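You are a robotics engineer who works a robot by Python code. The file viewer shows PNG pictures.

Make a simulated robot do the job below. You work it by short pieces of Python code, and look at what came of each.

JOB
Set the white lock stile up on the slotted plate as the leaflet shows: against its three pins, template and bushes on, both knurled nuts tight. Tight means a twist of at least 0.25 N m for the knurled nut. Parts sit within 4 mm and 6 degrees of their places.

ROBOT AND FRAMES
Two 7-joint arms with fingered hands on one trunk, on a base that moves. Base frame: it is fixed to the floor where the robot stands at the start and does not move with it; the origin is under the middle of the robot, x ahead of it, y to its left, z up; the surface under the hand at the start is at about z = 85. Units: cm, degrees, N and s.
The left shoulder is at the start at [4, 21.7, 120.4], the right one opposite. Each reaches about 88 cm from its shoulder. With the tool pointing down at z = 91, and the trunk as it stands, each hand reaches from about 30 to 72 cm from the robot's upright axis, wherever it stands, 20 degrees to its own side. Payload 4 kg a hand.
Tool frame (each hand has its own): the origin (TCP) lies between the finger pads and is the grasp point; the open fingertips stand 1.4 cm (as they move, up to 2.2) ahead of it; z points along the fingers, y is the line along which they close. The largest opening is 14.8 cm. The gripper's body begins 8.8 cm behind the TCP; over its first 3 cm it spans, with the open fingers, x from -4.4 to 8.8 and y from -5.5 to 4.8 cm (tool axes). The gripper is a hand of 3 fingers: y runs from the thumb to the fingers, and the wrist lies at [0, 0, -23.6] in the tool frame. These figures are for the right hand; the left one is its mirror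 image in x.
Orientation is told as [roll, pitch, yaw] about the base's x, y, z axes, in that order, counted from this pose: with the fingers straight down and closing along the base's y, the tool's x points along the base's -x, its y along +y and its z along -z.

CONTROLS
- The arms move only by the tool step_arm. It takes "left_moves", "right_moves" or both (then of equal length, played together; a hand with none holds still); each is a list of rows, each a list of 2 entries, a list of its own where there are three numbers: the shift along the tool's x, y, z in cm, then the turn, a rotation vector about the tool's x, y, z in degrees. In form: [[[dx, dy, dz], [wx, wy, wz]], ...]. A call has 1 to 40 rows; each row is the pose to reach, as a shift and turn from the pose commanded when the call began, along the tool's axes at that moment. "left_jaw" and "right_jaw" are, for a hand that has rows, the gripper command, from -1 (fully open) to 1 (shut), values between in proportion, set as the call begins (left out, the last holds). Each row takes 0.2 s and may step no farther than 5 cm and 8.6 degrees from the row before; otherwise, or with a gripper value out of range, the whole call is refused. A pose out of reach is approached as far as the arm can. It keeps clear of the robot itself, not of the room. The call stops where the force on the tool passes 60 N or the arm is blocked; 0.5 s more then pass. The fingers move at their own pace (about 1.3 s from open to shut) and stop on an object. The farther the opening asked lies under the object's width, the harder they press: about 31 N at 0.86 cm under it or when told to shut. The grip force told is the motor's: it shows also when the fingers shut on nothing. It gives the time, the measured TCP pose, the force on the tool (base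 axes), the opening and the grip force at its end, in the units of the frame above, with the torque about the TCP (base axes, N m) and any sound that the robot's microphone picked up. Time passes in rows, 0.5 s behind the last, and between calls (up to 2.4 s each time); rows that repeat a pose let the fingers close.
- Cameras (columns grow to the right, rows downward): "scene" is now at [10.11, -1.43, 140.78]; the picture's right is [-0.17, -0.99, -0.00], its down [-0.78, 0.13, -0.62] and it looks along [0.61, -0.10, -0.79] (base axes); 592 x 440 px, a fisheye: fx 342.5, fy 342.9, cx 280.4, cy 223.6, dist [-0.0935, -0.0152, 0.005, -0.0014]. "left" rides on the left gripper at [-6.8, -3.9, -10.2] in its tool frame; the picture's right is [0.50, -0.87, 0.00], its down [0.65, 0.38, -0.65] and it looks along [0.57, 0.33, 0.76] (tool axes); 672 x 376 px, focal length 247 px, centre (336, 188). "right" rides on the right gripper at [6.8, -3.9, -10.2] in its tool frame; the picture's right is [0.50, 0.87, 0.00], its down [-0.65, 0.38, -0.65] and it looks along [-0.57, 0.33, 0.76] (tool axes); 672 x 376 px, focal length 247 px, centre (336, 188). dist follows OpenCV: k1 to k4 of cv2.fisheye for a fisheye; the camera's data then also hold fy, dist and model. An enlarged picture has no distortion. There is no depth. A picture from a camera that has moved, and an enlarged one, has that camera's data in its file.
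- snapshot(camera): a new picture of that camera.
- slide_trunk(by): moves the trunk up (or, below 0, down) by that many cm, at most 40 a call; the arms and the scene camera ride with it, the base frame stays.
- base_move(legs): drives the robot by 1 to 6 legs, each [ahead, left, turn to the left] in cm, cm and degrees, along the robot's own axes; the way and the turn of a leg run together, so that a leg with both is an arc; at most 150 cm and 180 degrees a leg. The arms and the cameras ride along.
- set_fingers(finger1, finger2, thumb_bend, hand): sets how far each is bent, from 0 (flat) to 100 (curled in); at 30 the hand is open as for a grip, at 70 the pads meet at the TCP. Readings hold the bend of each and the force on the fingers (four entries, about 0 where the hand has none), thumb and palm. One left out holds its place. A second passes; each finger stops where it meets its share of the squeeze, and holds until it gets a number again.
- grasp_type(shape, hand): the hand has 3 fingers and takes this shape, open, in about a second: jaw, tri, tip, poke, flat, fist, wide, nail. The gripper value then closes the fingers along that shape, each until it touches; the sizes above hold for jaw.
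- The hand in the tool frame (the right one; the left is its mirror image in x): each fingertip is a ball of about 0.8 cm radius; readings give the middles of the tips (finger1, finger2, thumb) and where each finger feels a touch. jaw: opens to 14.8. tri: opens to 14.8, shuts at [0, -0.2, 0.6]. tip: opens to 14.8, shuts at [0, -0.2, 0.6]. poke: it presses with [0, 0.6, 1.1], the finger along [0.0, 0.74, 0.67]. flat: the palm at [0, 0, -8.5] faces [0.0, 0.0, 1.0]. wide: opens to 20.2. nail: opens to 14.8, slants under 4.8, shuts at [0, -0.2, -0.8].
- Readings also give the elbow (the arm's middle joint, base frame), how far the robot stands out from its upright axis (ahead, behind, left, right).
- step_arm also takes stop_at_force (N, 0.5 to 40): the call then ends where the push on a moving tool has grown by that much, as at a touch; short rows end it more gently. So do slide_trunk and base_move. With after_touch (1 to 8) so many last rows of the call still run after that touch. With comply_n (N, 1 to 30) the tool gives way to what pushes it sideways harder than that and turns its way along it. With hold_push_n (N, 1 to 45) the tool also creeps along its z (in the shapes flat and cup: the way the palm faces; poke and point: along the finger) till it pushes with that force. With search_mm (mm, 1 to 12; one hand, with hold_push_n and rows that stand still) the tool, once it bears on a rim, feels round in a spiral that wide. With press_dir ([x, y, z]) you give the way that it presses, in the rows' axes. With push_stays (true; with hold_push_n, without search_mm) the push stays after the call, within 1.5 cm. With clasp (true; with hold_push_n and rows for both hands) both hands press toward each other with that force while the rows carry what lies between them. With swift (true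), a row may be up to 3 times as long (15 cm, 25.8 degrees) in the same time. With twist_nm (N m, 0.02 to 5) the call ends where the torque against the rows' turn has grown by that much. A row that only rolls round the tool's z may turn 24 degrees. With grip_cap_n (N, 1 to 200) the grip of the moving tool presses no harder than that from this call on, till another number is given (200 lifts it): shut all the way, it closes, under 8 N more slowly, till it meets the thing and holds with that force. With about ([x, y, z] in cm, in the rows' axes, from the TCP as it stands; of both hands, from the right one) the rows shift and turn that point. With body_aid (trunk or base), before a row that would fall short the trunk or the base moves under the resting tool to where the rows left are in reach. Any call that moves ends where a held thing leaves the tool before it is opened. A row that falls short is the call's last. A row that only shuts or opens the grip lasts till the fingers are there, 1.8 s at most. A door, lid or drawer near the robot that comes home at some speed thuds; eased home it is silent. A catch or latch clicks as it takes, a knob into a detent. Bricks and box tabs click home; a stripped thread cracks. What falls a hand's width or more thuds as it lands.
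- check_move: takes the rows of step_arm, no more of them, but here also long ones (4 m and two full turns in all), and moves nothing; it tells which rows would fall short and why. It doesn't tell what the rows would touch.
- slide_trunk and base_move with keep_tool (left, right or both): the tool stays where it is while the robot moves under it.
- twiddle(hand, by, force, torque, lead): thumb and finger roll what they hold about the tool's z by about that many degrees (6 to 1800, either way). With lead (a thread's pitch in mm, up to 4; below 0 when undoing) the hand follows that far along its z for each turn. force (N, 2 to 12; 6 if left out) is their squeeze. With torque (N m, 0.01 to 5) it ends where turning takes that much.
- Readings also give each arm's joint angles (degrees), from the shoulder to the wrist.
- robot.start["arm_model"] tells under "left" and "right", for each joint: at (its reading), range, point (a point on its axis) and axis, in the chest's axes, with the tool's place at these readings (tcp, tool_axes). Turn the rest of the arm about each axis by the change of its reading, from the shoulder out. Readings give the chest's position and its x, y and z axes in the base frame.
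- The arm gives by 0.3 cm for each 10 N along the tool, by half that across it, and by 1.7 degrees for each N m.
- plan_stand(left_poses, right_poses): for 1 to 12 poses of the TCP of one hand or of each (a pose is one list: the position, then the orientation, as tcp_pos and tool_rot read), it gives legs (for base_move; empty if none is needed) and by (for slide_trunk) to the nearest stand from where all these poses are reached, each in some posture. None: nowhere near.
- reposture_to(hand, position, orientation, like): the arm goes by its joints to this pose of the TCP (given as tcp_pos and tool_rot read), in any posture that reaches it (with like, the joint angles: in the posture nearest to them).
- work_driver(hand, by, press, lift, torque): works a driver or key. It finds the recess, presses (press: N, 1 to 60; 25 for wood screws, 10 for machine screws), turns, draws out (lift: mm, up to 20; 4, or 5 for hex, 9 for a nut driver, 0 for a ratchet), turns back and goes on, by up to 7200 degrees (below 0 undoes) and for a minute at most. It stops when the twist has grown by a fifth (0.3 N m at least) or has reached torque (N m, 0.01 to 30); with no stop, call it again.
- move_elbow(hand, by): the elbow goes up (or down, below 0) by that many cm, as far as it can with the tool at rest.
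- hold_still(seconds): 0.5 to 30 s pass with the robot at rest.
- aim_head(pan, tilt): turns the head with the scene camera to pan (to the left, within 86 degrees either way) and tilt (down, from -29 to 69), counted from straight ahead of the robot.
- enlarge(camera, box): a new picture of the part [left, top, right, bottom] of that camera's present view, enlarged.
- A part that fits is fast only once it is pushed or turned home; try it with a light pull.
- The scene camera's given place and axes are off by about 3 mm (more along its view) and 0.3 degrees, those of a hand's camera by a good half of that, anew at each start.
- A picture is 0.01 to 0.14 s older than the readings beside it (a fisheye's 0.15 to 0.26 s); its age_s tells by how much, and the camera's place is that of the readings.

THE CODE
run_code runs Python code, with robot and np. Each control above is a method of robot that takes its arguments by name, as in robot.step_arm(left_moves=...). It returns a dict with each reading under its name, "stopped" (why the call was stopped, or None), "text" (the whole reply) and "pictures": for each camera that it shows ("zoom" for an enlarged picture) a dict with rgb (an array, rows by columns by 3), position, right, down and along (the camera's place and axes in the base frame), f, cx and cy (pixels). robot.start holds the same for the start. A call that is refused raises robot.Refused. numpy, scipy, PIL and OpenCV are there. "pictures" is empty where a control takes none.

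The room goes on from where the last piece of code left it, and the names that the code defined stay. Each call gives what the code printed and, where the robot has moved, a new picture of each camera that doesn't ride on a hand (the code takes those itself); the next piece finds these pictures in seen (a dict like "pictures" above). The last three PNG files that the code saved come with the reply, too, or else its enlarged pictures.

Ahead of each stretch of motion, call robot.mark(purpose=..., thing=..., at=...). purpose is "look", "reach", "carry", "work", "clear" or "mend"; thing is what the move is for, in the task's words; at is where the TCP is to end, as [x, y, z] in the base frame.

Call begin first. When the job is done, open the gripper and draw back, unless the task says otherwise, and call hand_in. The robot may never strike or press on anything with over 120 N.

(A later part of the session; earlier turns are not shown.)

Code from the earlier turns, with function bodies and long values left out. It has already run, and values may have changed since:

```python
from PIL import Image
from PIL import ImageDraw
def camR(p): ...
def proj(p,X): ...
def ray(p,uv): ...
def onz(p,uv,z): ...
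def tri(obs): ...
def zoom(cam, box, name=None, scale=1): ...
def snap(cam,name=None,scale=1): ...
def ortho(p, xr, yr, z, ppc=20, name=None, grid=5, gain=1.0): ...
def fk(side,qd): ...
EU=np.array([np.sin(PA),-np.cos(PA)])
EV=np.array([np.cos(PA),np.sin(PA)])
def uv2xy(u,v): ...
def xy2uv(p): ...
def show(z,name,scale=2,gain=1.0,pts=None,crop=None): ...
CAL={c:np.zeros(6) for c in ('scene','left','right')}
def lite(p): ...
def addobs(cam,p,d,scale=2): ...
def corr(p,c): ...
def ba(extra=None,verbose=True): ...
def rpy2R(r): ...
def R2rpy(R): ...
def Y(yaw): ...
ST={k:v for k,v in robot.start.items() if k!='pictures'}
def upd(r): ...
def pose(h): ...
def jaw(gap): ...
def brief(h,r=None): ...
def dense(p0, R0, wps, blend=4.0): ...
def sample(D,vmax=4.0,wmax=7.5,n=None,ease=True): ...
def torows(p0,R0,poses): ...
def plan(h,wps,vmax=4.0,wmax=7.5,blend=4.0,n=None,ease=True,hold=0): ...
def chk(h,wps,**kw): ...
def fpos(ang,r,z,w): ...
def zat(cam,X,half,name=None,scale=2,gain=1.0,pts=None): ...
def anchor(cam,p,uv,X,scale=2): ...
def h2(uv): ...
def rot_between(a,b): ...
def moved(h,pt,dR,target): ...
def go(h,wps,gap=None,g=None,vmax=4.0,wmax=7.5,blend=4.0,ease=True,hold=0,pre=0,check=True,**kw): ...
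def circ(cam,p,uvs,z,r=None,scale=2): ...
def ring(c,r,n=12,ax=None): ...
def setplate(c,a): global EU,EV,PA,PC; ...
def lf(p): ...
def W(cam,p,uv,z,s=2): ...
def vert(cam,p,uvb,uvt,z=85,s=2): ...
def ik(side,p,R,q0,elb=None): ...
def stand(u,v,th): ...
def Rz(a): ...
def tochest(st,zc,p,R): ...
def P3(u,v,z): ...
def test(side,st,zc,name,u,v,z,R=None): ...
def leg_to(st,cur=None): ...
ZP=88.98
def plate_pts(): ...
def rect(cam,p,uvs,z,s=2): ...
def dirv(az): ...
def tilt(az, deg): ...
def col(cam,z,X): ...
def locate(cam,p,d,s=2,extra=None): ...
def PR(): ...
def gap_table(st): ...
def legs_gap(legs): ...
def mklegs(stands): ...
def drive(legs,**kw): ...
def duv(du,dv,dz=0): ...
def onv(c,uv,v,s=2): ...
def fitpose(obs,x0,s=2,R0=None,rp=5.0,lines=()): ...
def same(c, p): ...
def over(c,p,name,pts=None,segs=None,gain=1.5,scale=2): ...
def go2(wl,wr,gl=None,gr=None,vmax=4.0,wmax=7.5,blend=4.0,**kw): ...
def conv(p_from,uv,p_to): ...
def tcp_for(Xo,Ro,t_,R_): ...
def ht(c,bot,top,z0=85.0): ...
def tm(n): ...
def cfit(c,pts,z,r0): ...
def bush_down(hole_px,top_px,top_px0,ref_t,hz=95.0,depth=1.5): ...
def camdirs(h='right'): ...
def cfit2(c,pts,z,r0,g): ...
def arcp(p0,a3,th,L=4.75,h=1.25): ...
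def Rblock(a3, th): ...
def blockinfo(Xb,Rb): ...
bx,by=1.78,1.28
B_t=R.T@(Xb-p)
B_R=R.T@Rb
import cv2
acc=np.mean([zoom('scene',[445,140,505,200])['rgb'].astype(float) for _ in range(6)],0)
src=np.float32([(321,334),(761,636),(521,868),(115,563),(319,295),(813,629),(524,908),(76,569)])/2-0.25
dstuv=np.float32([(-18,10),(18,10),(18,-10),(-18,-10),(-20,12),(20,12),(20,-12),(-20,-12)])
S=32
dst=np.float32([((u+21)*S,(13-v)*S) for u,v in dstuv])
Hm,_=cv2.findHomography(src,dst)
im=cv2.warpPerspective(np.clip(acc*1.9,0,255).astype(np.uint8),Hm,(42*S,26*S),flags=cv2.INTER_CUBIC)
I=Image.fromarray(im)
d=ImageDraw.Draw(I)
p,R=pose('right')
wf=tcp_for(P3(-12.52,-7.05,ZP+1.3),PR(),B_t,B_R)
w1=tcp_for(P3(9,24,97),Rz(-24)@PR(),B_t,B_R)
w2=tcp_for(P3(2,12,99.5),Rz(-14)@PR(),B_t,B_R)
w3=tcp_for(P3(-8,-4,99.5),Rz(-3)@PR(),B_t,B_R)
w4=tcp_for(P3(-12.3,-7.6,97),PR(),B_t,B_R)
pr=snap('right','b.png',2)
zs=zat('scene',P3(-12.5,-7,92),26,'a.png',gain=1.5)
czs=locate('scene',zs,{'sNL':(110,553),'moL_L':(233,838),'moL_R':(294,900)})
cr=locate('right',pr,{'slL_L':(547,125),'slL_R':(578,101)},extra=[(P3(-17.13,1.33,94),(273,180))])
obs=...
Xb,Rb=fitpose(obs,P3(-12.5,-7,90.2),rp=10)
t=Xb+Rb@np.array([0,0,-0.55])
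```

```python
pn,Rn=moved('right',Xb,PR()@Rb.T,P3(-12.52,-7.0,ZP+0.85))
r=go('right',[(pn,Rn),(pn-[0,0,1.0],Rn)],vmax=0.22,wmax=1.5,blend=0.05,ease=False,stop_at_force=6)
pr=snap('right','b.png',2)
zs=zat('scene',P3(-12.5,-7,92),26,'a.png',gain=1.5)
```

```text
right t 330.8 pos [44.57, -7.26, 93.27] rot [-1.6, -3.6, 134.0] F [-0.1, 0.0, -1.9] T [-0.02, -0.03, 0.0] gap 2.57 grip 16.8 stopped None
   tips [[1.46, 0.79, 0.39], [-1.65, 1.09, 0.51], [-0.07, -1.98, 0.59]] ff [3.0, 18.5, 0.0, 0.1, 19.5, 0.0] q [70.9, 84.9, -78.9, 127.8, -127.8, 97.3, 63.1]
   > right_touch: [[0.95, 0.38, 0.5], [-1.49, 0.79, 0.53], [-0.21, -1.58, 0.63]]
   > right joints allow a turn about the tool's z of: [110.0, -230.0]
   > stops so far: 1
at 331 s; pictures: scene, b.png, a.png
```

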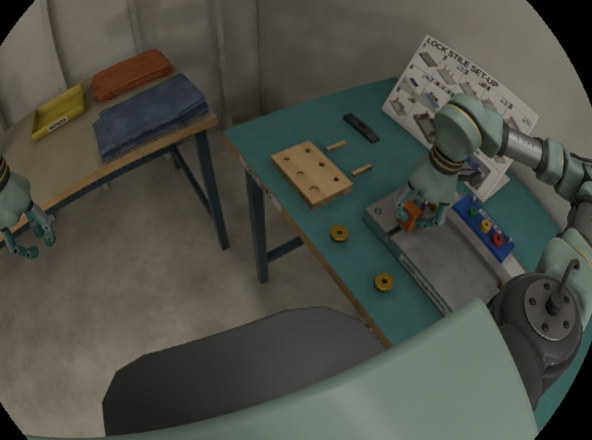

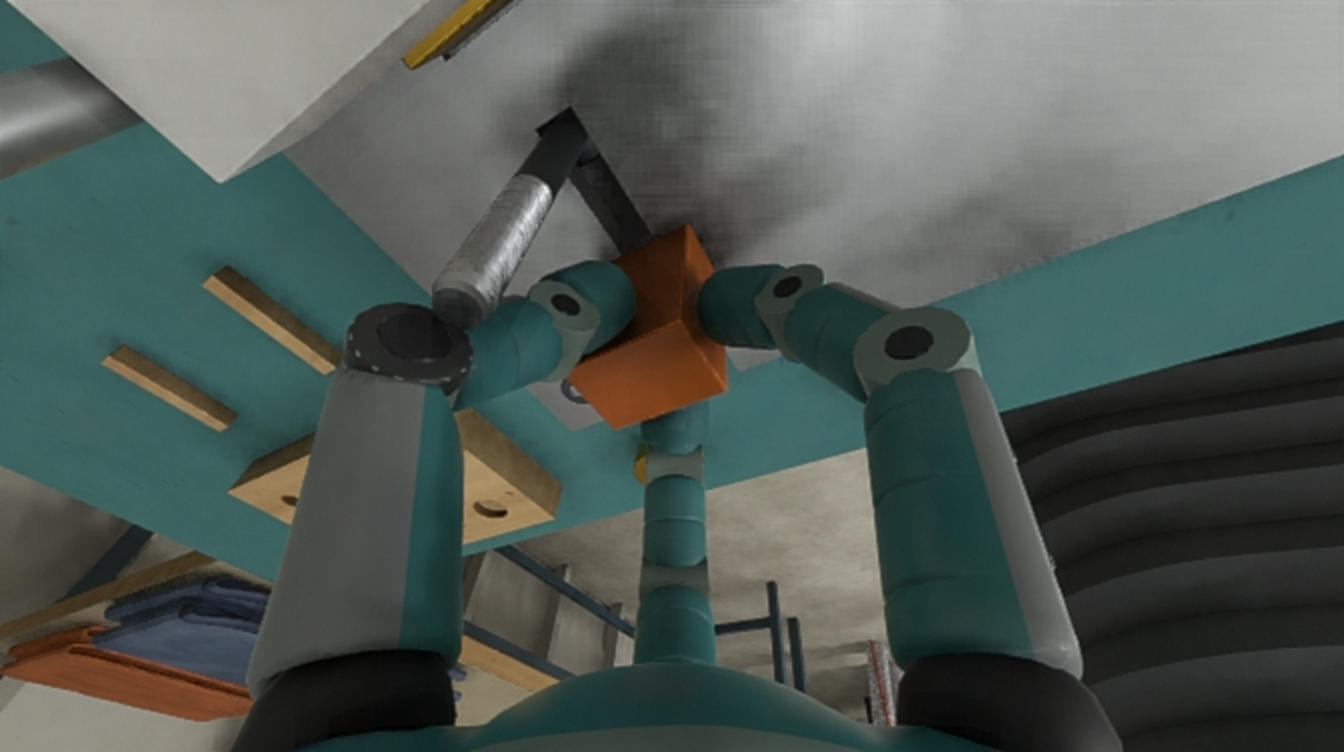

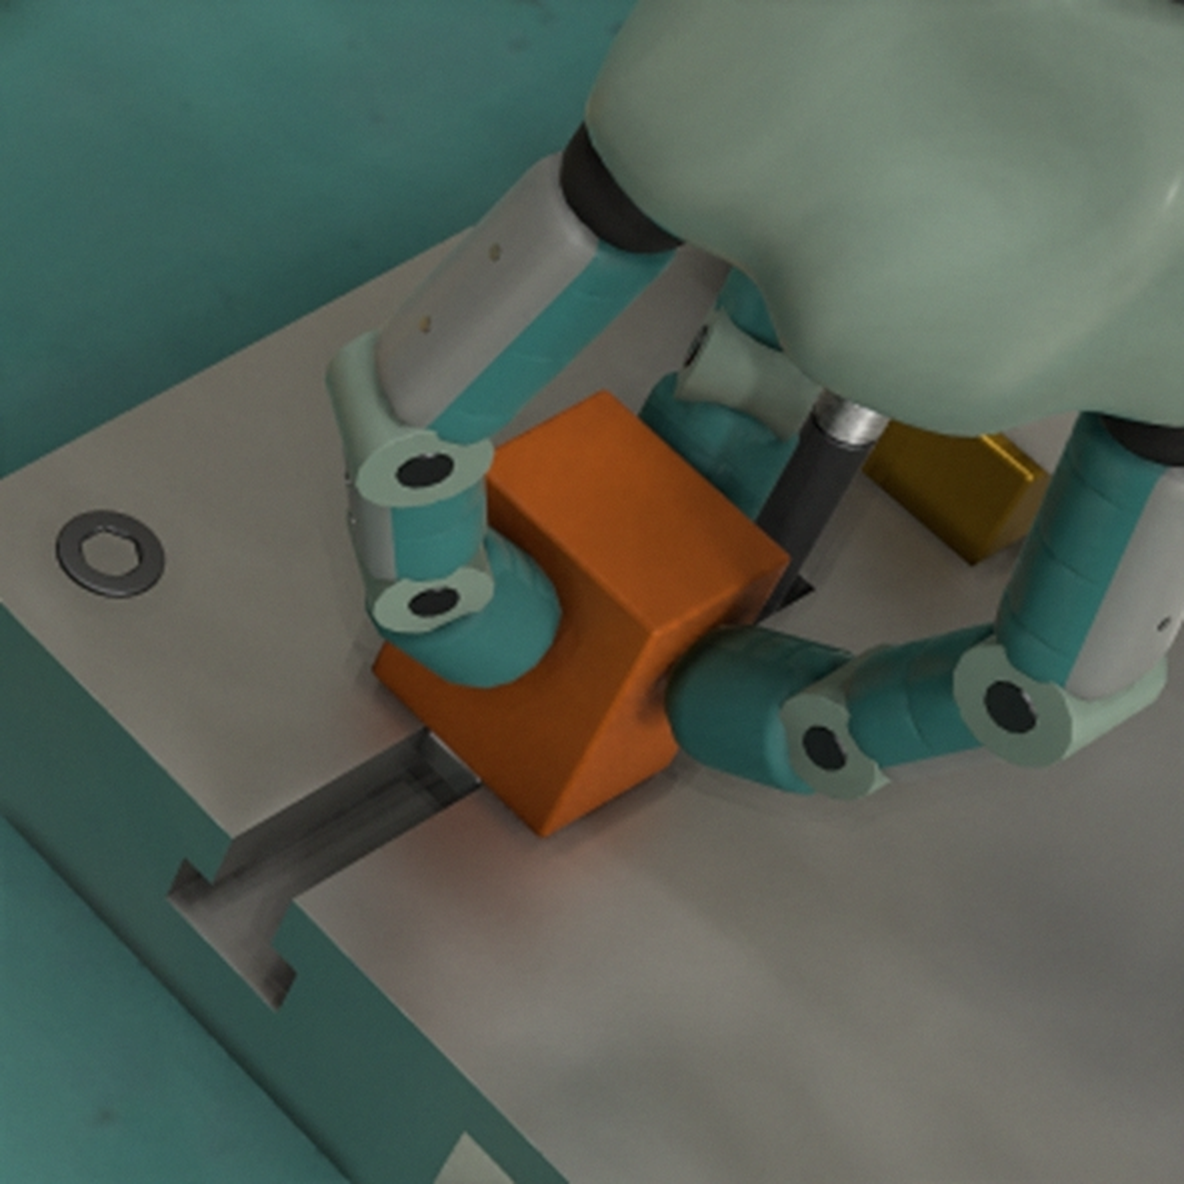

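```python
czs=locate('scene',zs,{'sNL':(110,553),'moL_L':(233,838),'moL_R':(294,900)})
print([xy2uv(onz(czs,h2(uv),ZP)) for uv in [(542,836),(373,669)]],[xy2uv(onz(czs,h2(uv),ZP+5)) for uv in [(652,634),(791,560),(606,390)]])
stD=stand(37,-49,80)
test('right',stD,121.4,'B',27.2,32.1,86.7,Y(1.6)); test('right',stD,121.4,'B up',29,26.7,90,Y(-28)); test('right',stD,121.4,'slot',12.8,-7,93.3,Y(133)); test('right',stD,121.4,'strapR',26.4,3,86.4,Y(133))
p,R=pose('right')
robot.mark(purpose="clear", thing="orange heel block", at=(p+[0,0,7.5]).round(1).tolist())
r=go('right',[(p+[0,0,7.5],R)],gap=4.2,pre=2,vmax=2.5)
zs=zat('scene',P3(-12.5,-7,92),26,'a.png',gain=1.5)
robot.mark(purpose="reach", thing="orange heel block", at=P3(27.2,32.1,86.7).round(1).tolist())
r=drive(mklegs([stD]))
```

```text
locate scene [-0.    0.03  0.07 -0.07 -0.01  0.03] res 0.029
[array([-10.805,  -8.182]), array([-14.314,  -8.143])] [array([-10.794,  -8.35 ]), array([-10.701,  -5.796]), array([-14.233,  -5.732])]
B chest [ 23. -78. -34.] q [  76.   90. -106.   50.  -93.   80.  115.] err 0.0
B up chest [ 20. -73. -31.] q [ 111.  105. -117.   75. -124.   99.  153.] err 0.0
slot chest [ 30. -37. -28.] q [  71.   82.  -80.  135. -130.  104.   70.] err 0.0
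strapR chest [ 19. -49. -35.] q [ 108.  114. -126.  130. -137.   96.   41.] err 0.0
right t 333.6 pos [44.76, -7.16, 100.65] rot [-1.6, -3.6, 134.0] F [0.0, -0.2, 0.4] T [-0.02, 0.01, -0.01] gap 4.24 grip 0.1 stopped None
   tips [[2.46, 1.39, 0.59], [-2.54, 1.47, 0.58], [0.04, -2.89, 0.66]] ff [0.0, 0.1, 0.0, 0.0, 0.0, 0.0] q [78.9, 85.1, -72.4, 128.1, -125.3, 112.3, 55.6]
   > right joints allow a turn about the tool's z of: [110.0, -230.0]
   > stops so far: 1
[[-20.94, -7.81, 0.21]] ([(np.float64(5.6), np.float64(5.6))], array([ 36.998, -48.995]), np.float64(80.00145299245872))
right t 335.8 pos [53.71, -27.87, 100.73] rot [-1.3, -4.0, 134.0] F [0.3, -0.7, -0.3] T [0.0, -0.04, 0.02] gap 4.24 grip 0.0 stopped None
   tips [[2.52, 1.48, 0.62], [-2.54, 1.47, 0.58], [0.04, -2.89, 0.66]] ff [0.0, 0.0, 0.1, 0.0, 0.1, 0.1] q [78.8, 85.3, -72.3, 127.9, -124.8, 112.0, 55.4]
   > stops so far: 1
[15.15, -64.32, 93.4] [ 37.102 -48.772] th 80.1 gap 5.4 R [10.507 -2.856] L [-13.345 -67.245]
at 336 s; pictures: scene, a.png
```

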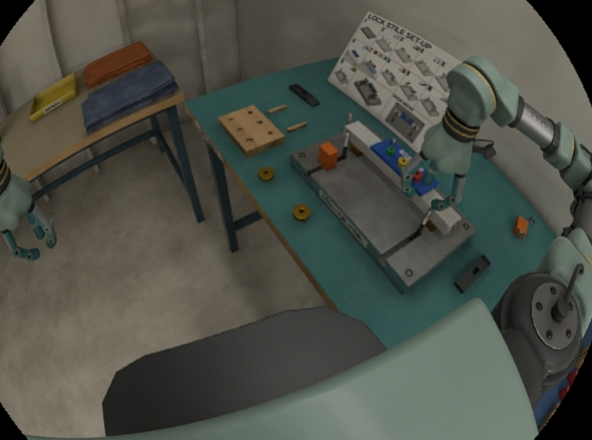

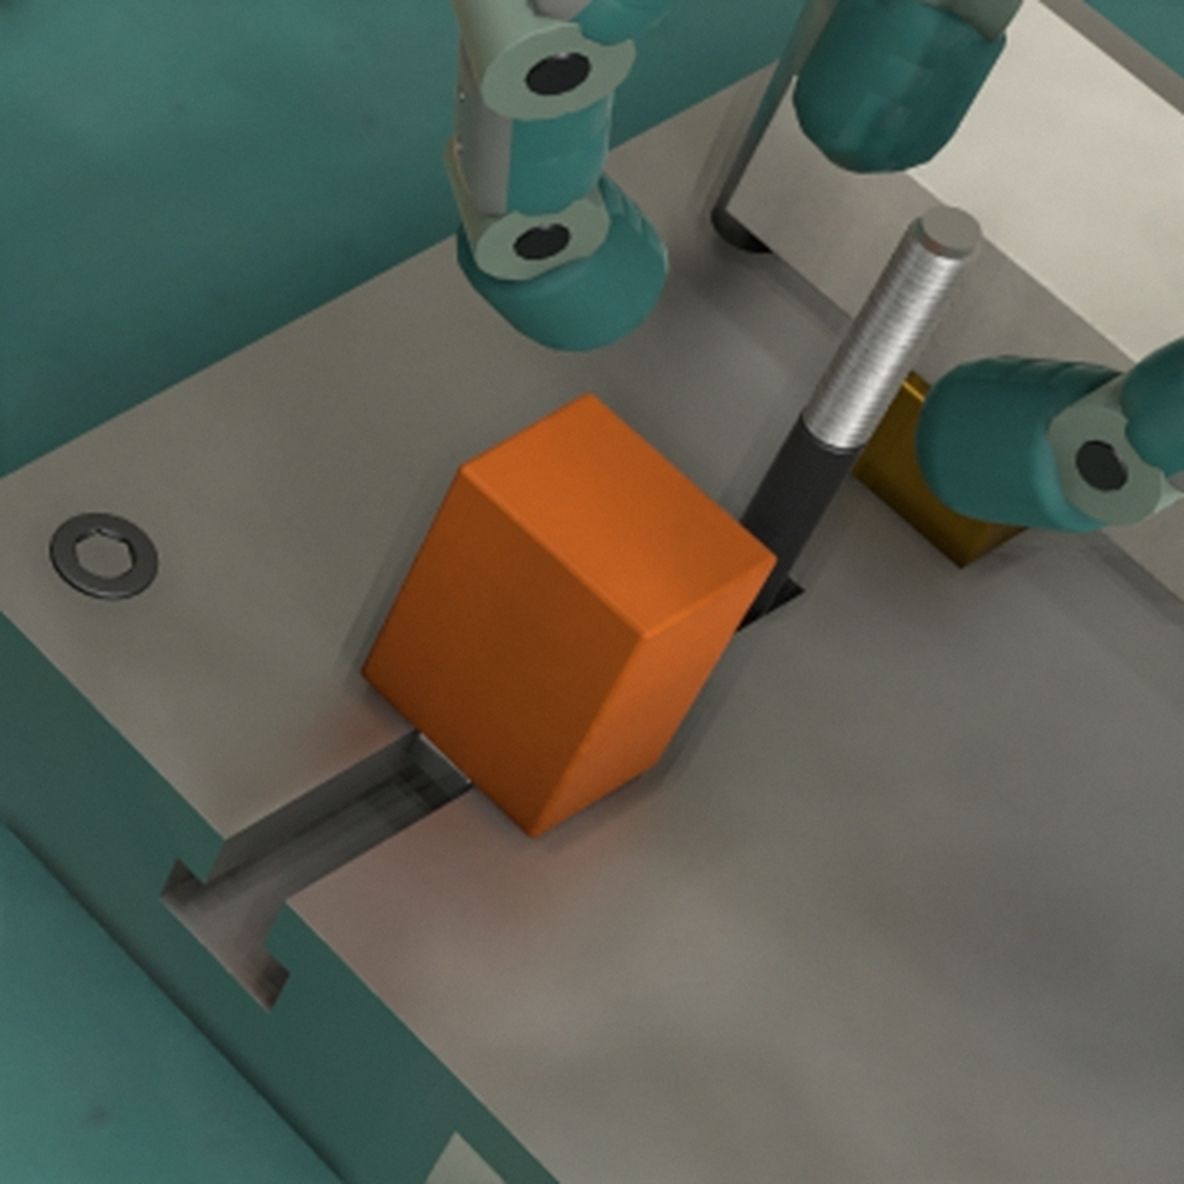

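```python
aB=np.array([np.cos(np.radians(-71.7)),np.sin(np.radians(-71.7))]); CB=np.array([28.12,29.35])
tB=CB-2.6*aB
r=go('right',[(P3(20,18,100),Y(60)),(P3(*(tB-[0.5,1.5]),95),Y(10)),(P3(*tB,90.8),Y(1.6))],gap=5.2,vmax=4,wmax=8,blend=4)
pr=snap('right','b.png',2)
```

```text
right t 340.1 pos [91.33, -36.1, 90.69] rot [0.1, -0.2, 1.7] F [0.3, 0.1, 0.1] T [-0.02, 0.0, 0.04] gap 5.21 grip 0.0 stopped None
   tips [[2.87, 1.78, 0.64], [-3.04, 1.71, 0.57], [0.01, -3.4, 0.59]] ff [0.0, 0.0, 0.0, 0.0, 0.0, 0.0] q [73.4, 93.9, -93.2, 56.0, -103.6, 88.3, 116.2]
   > right joints allow a turn about the tool's z of: [50.0, -280.0]
   > stops so far: 1
at 340 s; pictures: scene, b.png
```

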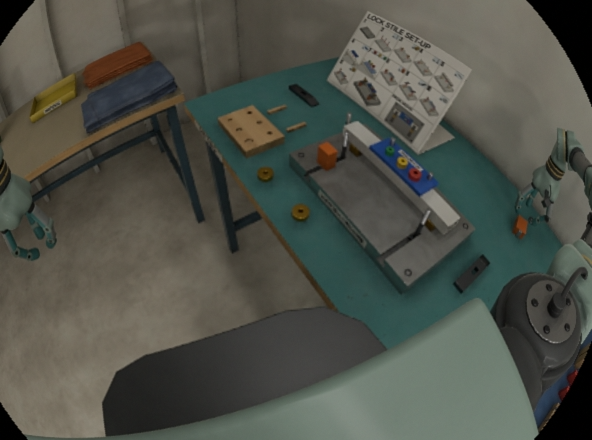

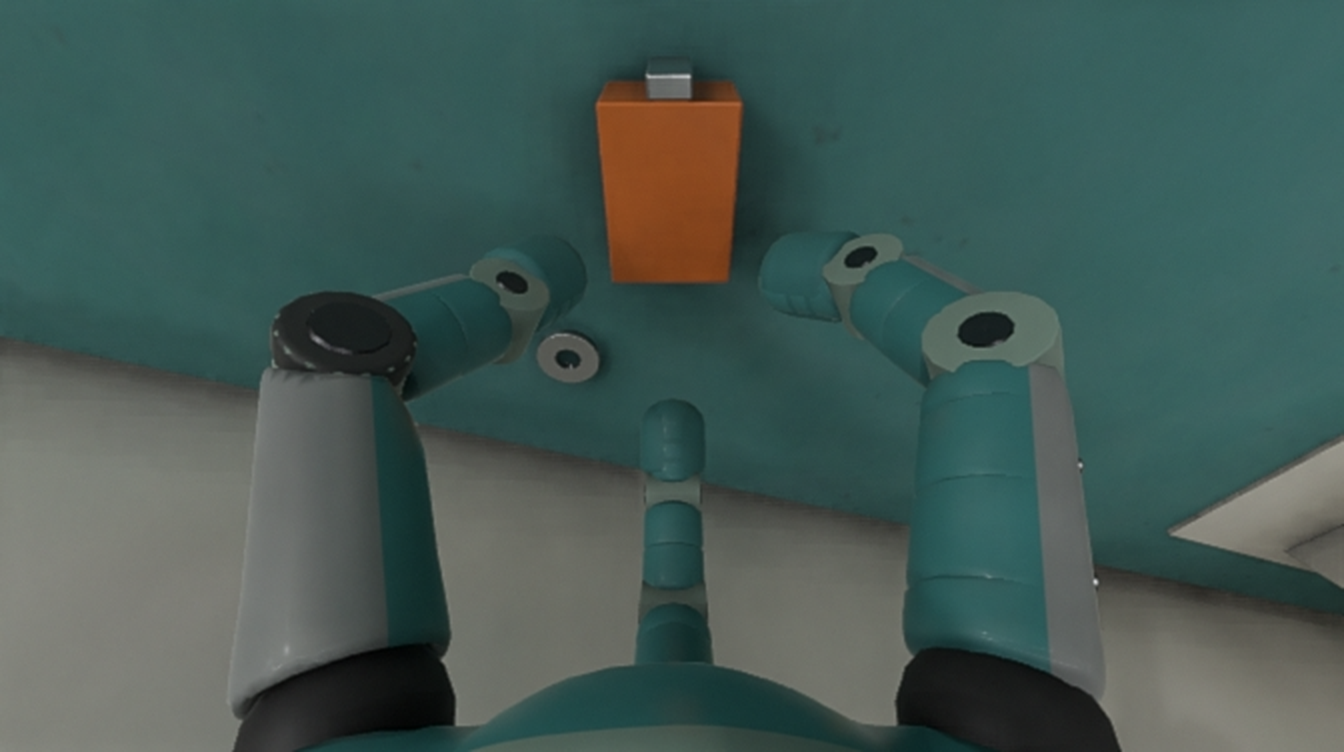

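```python
c=[W('right',pr,uv,87.6)[:2] for uv in [(597,102),(743,101),(729,283),(613,283)]]
CB=np.mean(c,0); aB=(c[0]+c[1]-c[2]-c[3]); aB/=np.linalg.norm(aB); phi=np.degrees(np.arctan2(aB[1],aB[0])); print(CB,phi,np.linalg.norm(c[0]-c[1]),'washer',W('right',pr,(568,357),85.35))
RB=Y(phi+73.31); tB=CB-2.7*aB
r=go('right',[(P3(*tB,89.3),RB),(P3(*tB,86.8),RB)],vmax=0.9,blend=0.5,stop_at_force=3,grip_cap_n=6)
r=upd(robot.set_fingers(finger1=62,thumb_bend=62,hand='right')); brief('right',r); print(ST['right_bend'])
pr=snap('right','b.png',2)
```

```text
[28.053 29.258] -71.4924789809127 3.5386579376933267 washer [29.76 37.44 85.35]
right t 342.4 pos [91.16, -36.0, 86.89] rot [-0.1, 0.1, 1.8] F [0.5, -0.3, -0.1] T [-0.01, -0.01, -0.02] gap 5.21 grip 0.0 stopped None
   tips [[2.87, 1.78, 0.64], [-3.04, 1.71, 0.57], [0.01, -3.4, 0.59]] ff [0.0, 0.0, 0.0, 0.0, 0.0, 0.1] q [69.1, 91.2, -98.4, 53.3, -93.7, 79.3, 117.3]
   > right joints allow a turn about the tool's z of: [50.0, -290.0]
   > stops so far: 1
right t 343.7 pos [91.2, -36.13, 86.87] rot [-0.1, 0.1, 1.8] F [0.8, -0.6, -0.6] T [0.0, -0.02, 0.03] gap 3.32 grip 4.1 stopped None
   tips [[2.62, 1.57, 0.73], [-3.04, 1.71, 0.57], [0.01, -2.54, 0.72]] ff [3.2, 0.0, 0.1, 0.0, 4.2, 0.1] q [69.1, 91.3, -98.4, 53.4, -93.6, 79.3, 117.3]
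   > right_mean force: [0.08, -0.64, -0.06]
   > right_touch: [[2.16, 1.13, 0.64], -, [0.34, -1.89, 0.55]]
   > stops so far: 1
[58.0, 56.0, 61.0]
at 344 s; pictures: scene, b.png
```

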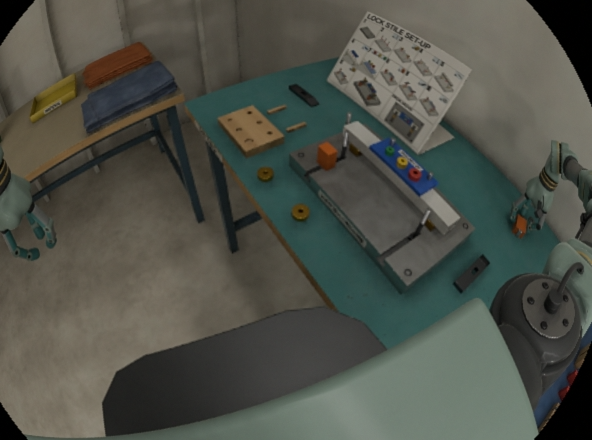

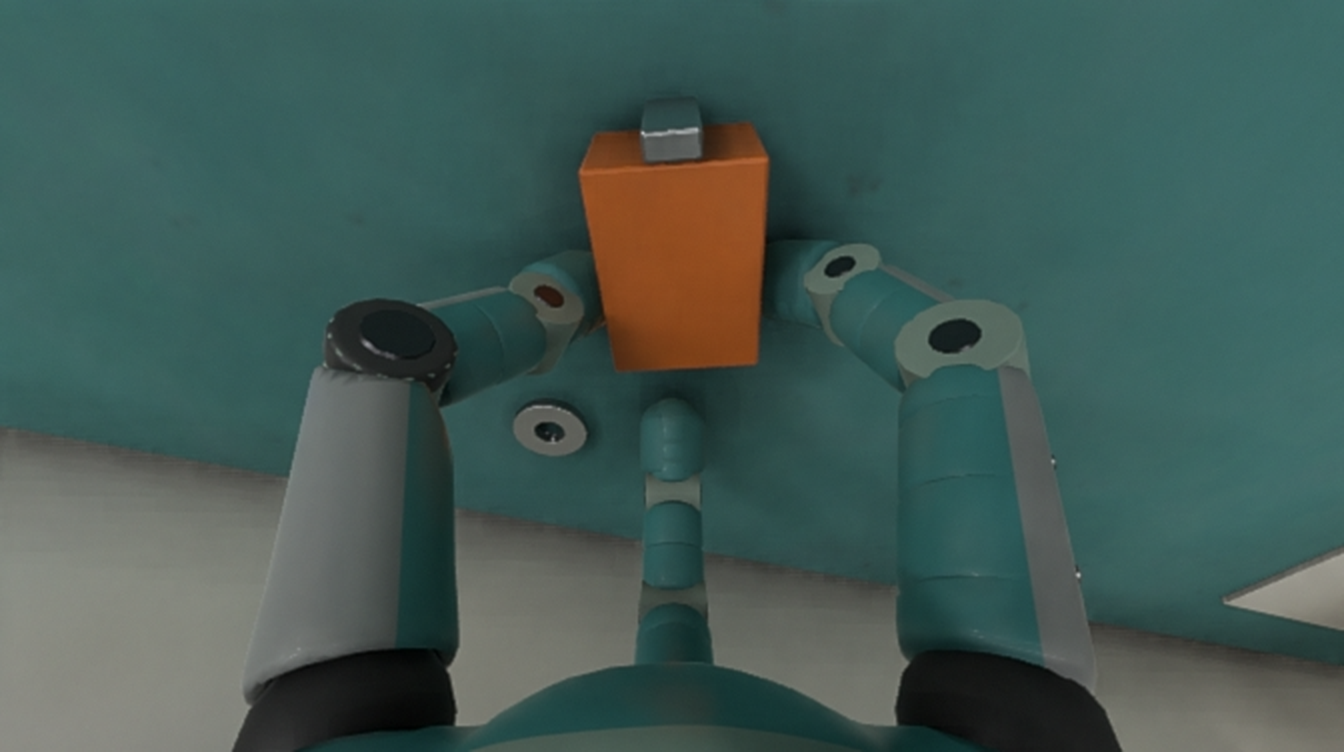

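```python
c=[W('right',pr,uv,87.6)[:2] for uv in [(580,173),(769,159),(758,365),(615,372)]]
CB=np.mean(c,0); aB=(c[0]+c[1]-c[2]-c[3]); aB/=np.linalg.norm(aB); print(CB,np.degrees(np.arctan2(aB[1],aB[0])))
p,R=pose('right'); a3=np.array([*(aB[0]*EU+aB[1]*EV),0])
print('contacts from end',[ (xy2uv(p+R@np.array(t))-CB)@aB+2.5 for t in ([2.16,1.13,0.64],[0.34,-1.89,0.55])])
robot.mark(purpose="carry", thing="orange heel block", at=P3(12.8,-7,93.3).round(1).tolist())
wps=[(arcp(p,a3,t,4.47,1.25),R) for t in (8,16,25,35,45,55,65,75,83,90)]
r=go('right',wps,vmax=0.5,blend=0.3,grip_cap_n=7)
print(ST['right_bend'])
pr=snap('right','b.png',2)
zs=zat('scene',P3(29.5,26,88),20,'a.png',gain=1.4)
```

```text
[27.793 29.37 ] -67.73127945747771
contacts from end [np.float64(1.2552036376327513), np.float64(1.4212014660911183)]
right t 347.7 pos [86.58, -39.46, 90.16] rot [-0.1, 0.1, 1.8] F [0.6, -1.4, 0.2] T [0.01, 0.01, 0.01] gap 3.28 grip 4.3 stopped None
   tips [[2.71, 1.61, 0.82], [-3.04, 1.71, 0.57], [0.0, -2.26, 0.54]] ff [4.2, 0.0, 0.0, 0.0, 4.3, 0.0] q [70.8, 103.7, -93.1, 77.4, -104.2, 82.7, 129.7]
   > right_touch: [[2.28, 1.17, 0.78], -, [0.35, -1.79, 0.62]]
   > right joints allow a turn about the tool's z of: [40.0, -300.0]
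   > stops so far: 1
[57.0, 56.0, 62.0]
at 348 s; pictures: scene, b.png, a.png
```

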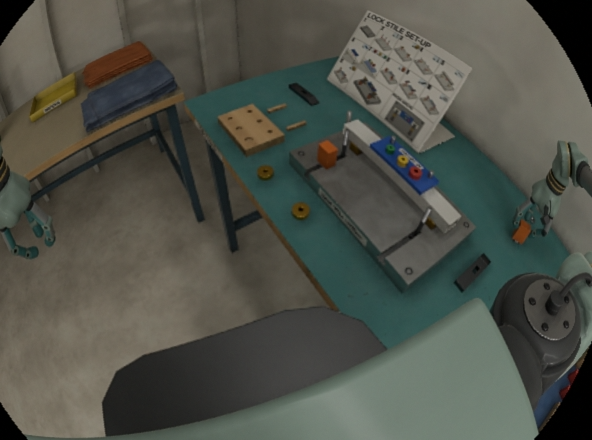

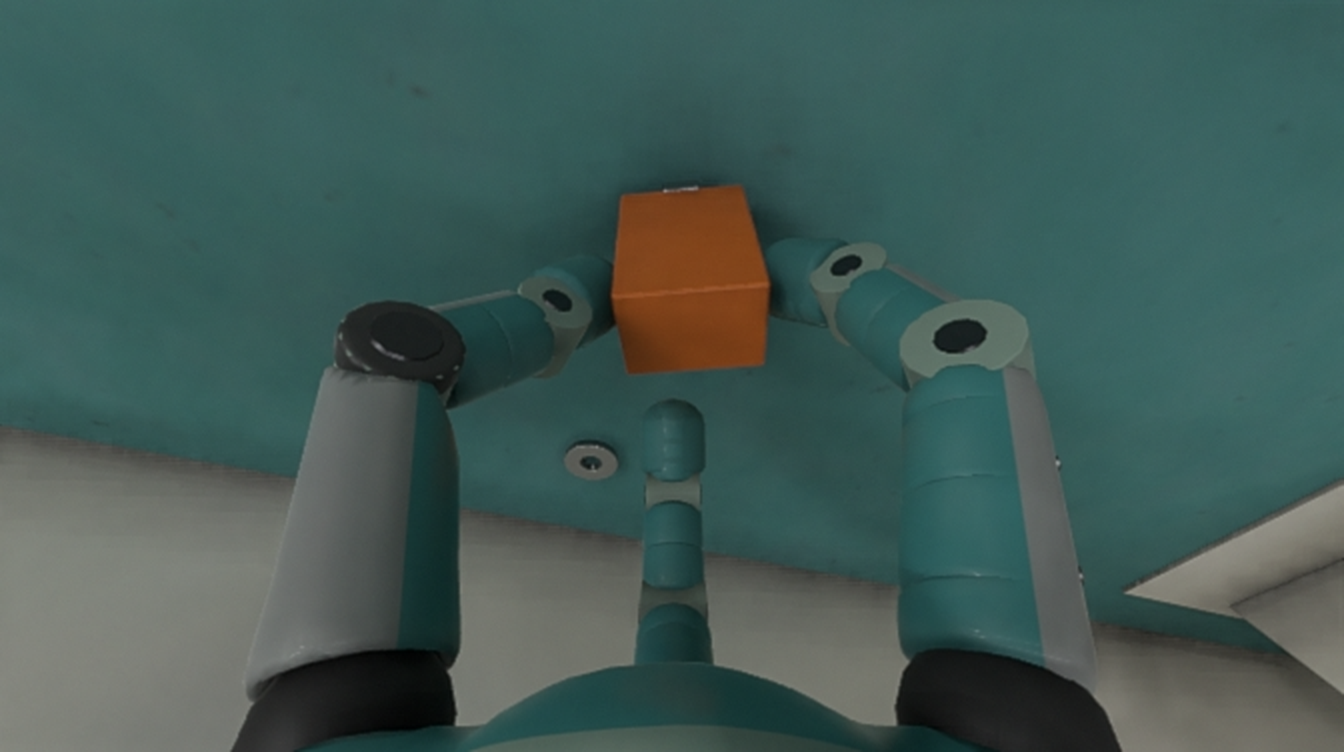

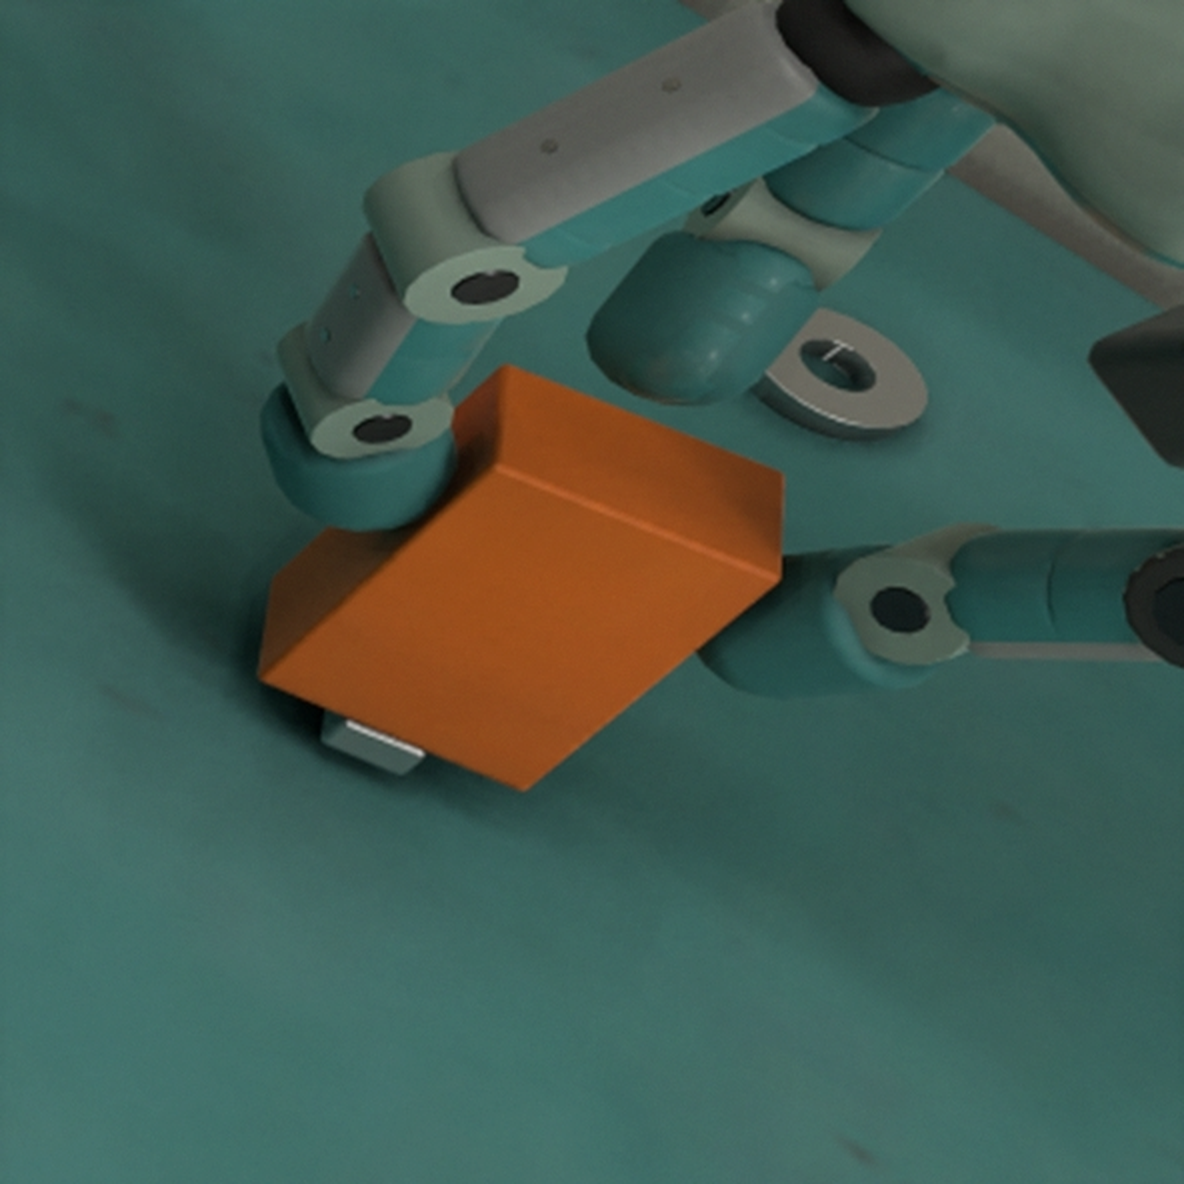

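```python
cr=corr(pr,CAL['right'])
obs=[(cr,(-bx,by,5),(613,296)),(cr,(bx,by,5),(769,285)),(cr,(bx,-by,5),(764,365)),(cr,(-bx,-by,5),(627,374)),(cr,(bx,by,0),(744,185)),(cr,(-bx,by,0),(620,196))]
Xb,Rb=fitpose(obs,P3(29.5,26,85.6),R0=Rblock(a3,90),rp=10)
top=Xb+Rb@np.array([0,0,4]); xh=Rb[:,0].copy(); xh[2]=0; xh/=np.linalg.norm(xh); phx=np.degrees(np.arctan2(xh[:2]@EV,xh[:2]@EU)); print(xy2uv(top),top[2],phx)
p,R=pose('right')
RB2=Y(phx+120+13.31); tg=np.array([top[0],top[1],p[2]-0.2])+0.35*xh
print(phx+133.31)
r=go('right',[(tg,RB2)],gap=6.6,pre=2,vmax=0.5,wmax=7,grip_cap_n=200)
pr=snap('right','b.png',2)
```

```text
fit uv [29.53  25.036] z 85.59 rot(u,v,z) [-3.99 -3.12  0.37] res [0.02 0.03 0.02 0.03 0.06 0.07]
[29.311 25.313] 89.57201751789599 -157.3047127810266
-23.994712781026607
right t 350.5 pos [85.11, -39.48, 89.98] rot [-0.1, 0.0, -24.0] F [-0.3, 0.4, 0.3] T [0.03, -0.04, -0.01] gap 6.48 grip 0.0 stopped None
   tips [[3.64, 2.15, 0.57], [-3.67, 2.08, 0.6], [0.0, -4.12, 0.58]] ff [0.0, 0.0, 0.0, 0.0, 0.1, 0.0] q [70.6, 104.6, -93.2, 81.2, -104.8, 81.8, 159.0]
   > right joints allow a turn about the tool's z of: [10.0, -330.0]
   > stops so far: 1
at 351 s; pictures: scene, b.png
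```

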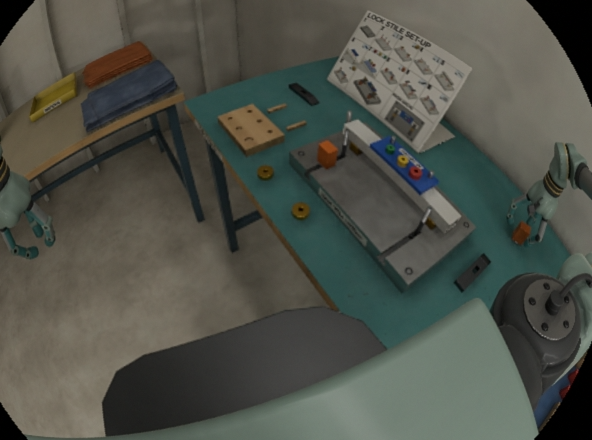

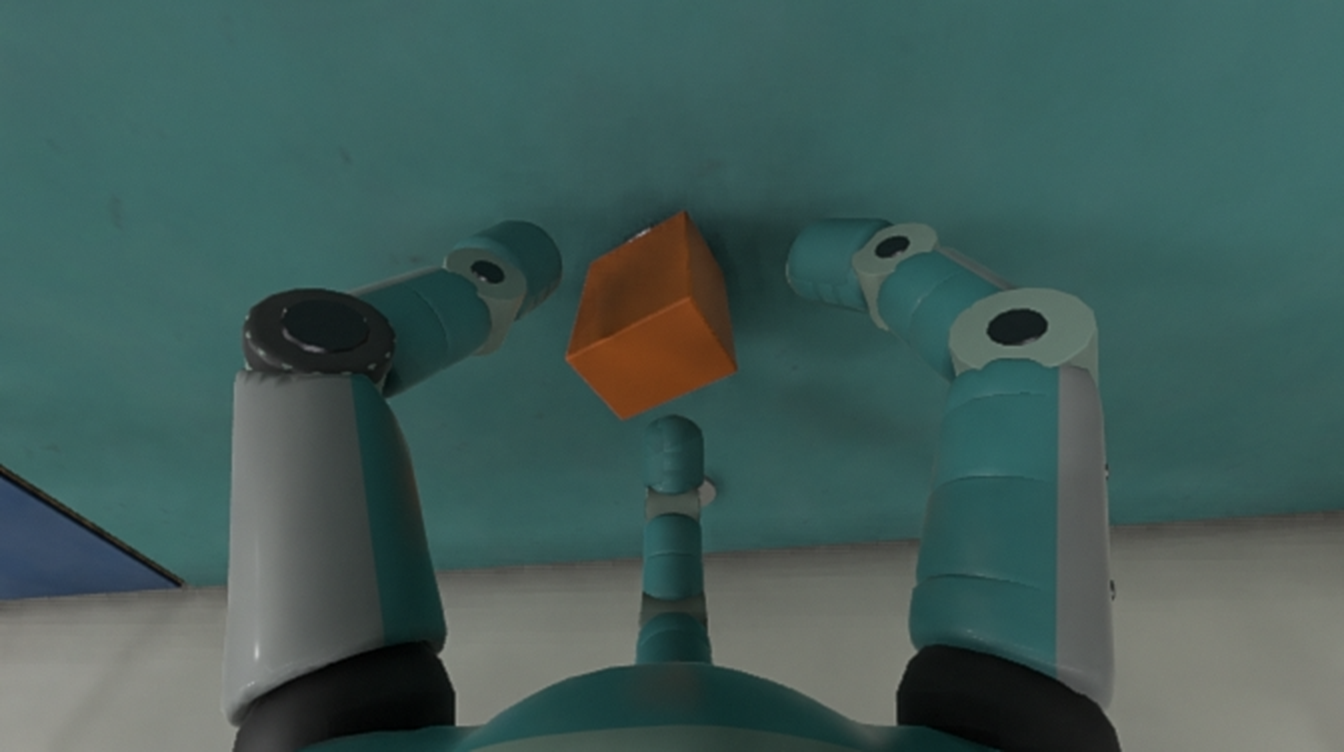

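```python
cr=corr(pr,CAL['right'])
obs=[(cr,(-bx,by,5),(565,359)),(cr,(bx,by,5),(690,296)),(cr,(bx,-by,5),(738,371)),(cr,(-bx,-by,5),(625,420)),(cr,(bx,by,0),(685,211)),(cr,(-bx,by,0),(588,267))]
Xb,Rb=fitpose(obs,P3(29.5,25,85.6),R0=Rblock(a3,90),rp=1)
top=Xb+Rb@np.array([0,0,4]); xh=Rb[:,0].copy(); xh[2]=0; xh/=np.linalg.norm(xh)
p,R=pose('right'); tg=np.array([top[0],top[1],Xb[2]+4.35])+0.4*xh; print(tg-p)
r=go('right',[(tg,R)],gap=4.2,vmax=0.3,ease=False)
r=go('right',[],gap=2.1,pre=2)
pr=snap('right','b.png',2)
```

```text
fit uv [29.54  25.021] z 85.5 rot(u,v,z) [ 0.63 -0.93  0.65] res [0.03 0.   0.02 0.06 0.04 0.06]
[-0.184 -0.119 -0.129]
right t 351.3 pos [84.99, -39.49, 89.74] rot [-0.1, 0.0, -24.0] F [0.0, 1.1, -0.2] T [-0.01, 0.01, -0.03] gap 4.45 grip 4.5 stopped None
   tips [[2.58, 1.52, 0.53], [-2.48, 1.41, 0.59], [-0.02, -2.79, 0.52]] ff [0.0, 0.1, 0.1, 0.0, 0.1, 0.1] q [70.7, 104.6, -93.5, 81.7, -104.7, 81.3, 159.4]
   > right joints allow a turn about the tool's z of: [10.0, -330.0]
   > stops so far: 1
right t 353.1 pos [85.02, -39.49, 89.7] rot [-0.1, 0.0, -24.0] F [0.2, 0.1, -0.7] T [0.03, -0.02, -0.02] gap 3.05 grip 23.6 stopped None
   tips [[0.7, 0.31, 0.1], [-1.2, 1.1, 0.22], [0.02, -2.3, 0.39]] ff [9.1, 19.4, 0.1, 0.0, 18.1, 0.1] q [70.7, 104.6, -93.6, 81.7, -104.6, 81.2, 159.4]
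   > right_mean force: [0.08, 0.0, 0.02]
   > right_touch: [[0.19, 0.19, 0.25], [-0.97, 0.68, 0.31], [-0.22, -1.92, 0.42]]
   > right joints allow a turn about the tool's z of: [10.0, -330.0]
   > stops so far: 1
at 353 s; pictures: scene, b.png
```

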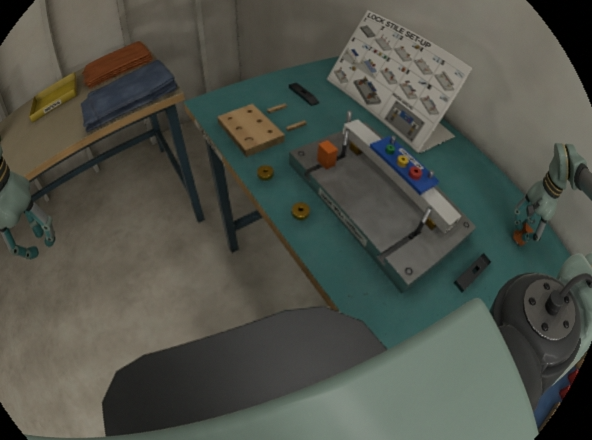

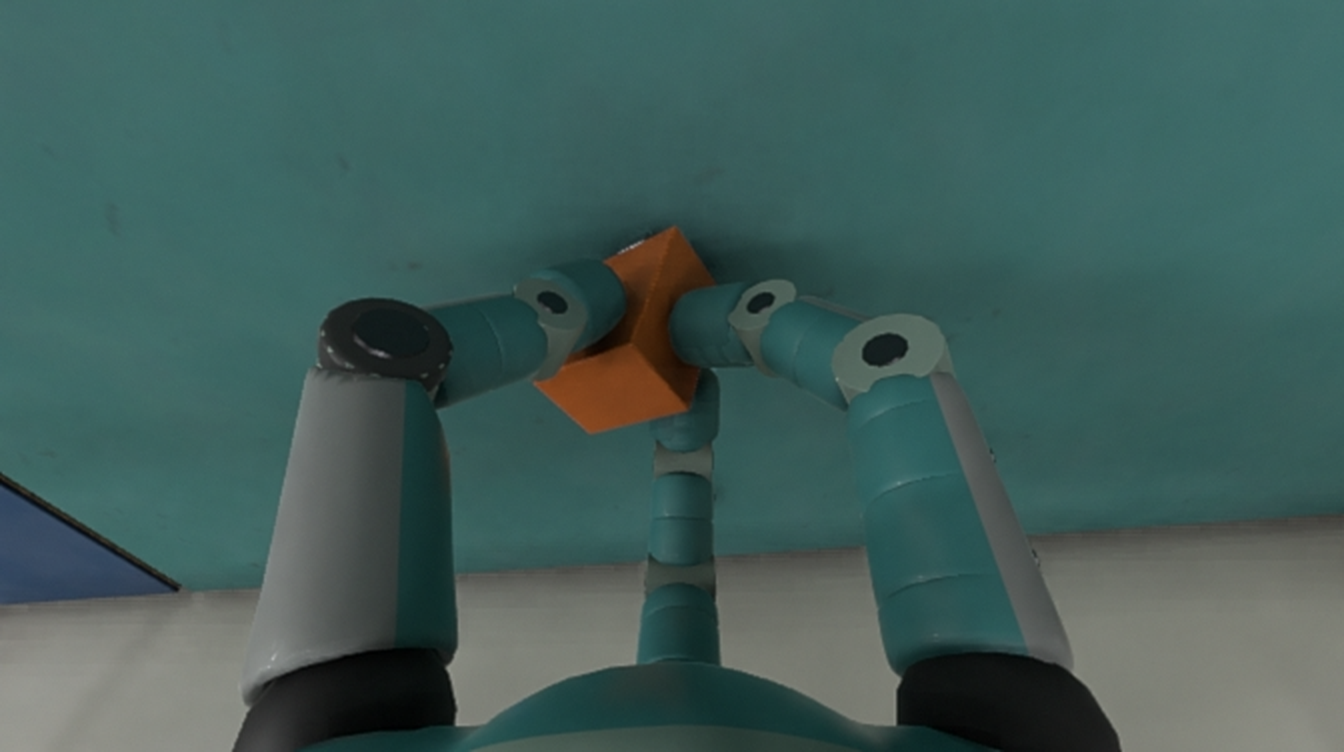

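```python
cr=corr(pr,CAL['right'])
zs=zat('scene',P3(29.5,26,88),20,'a.png',gain=1.4)
obs=[(cr,(-bx,by,5),(533,382)),(cr,(bx,by,5),(632,341)),(cr,(bx,-by,5),(689,411)),(cr,(-bx,-by,5),(589,434)),(cr,(bx,by,0),(675,226))]
Xb,Rb=fitpose(obs,P3(29.5,25,85.6),R0=Rblock(a3,90),rp=50); blockinfo(Xb,Rb)
print(np.degrees(np.arcsin(Rb[2,:2])))
```

```text
fit uv [29.794 25.075] z 85.62 rot(u,v,z) [-5.73 12.72  3.42] res [0.09 0.05 0.05 0.05 0.03]
tilt 76.1 roll 13.9 x az -154.3
contact [ 1.9  -0.29  3.47]
contact [ 1.1  -1.25  3.61]
contact [0.58 1.4  3.63]
tongue edge z [np.float64(85.13), np.float64(85.14)]
[13.947  0.059]
at 353 s; pictures: a.png
```

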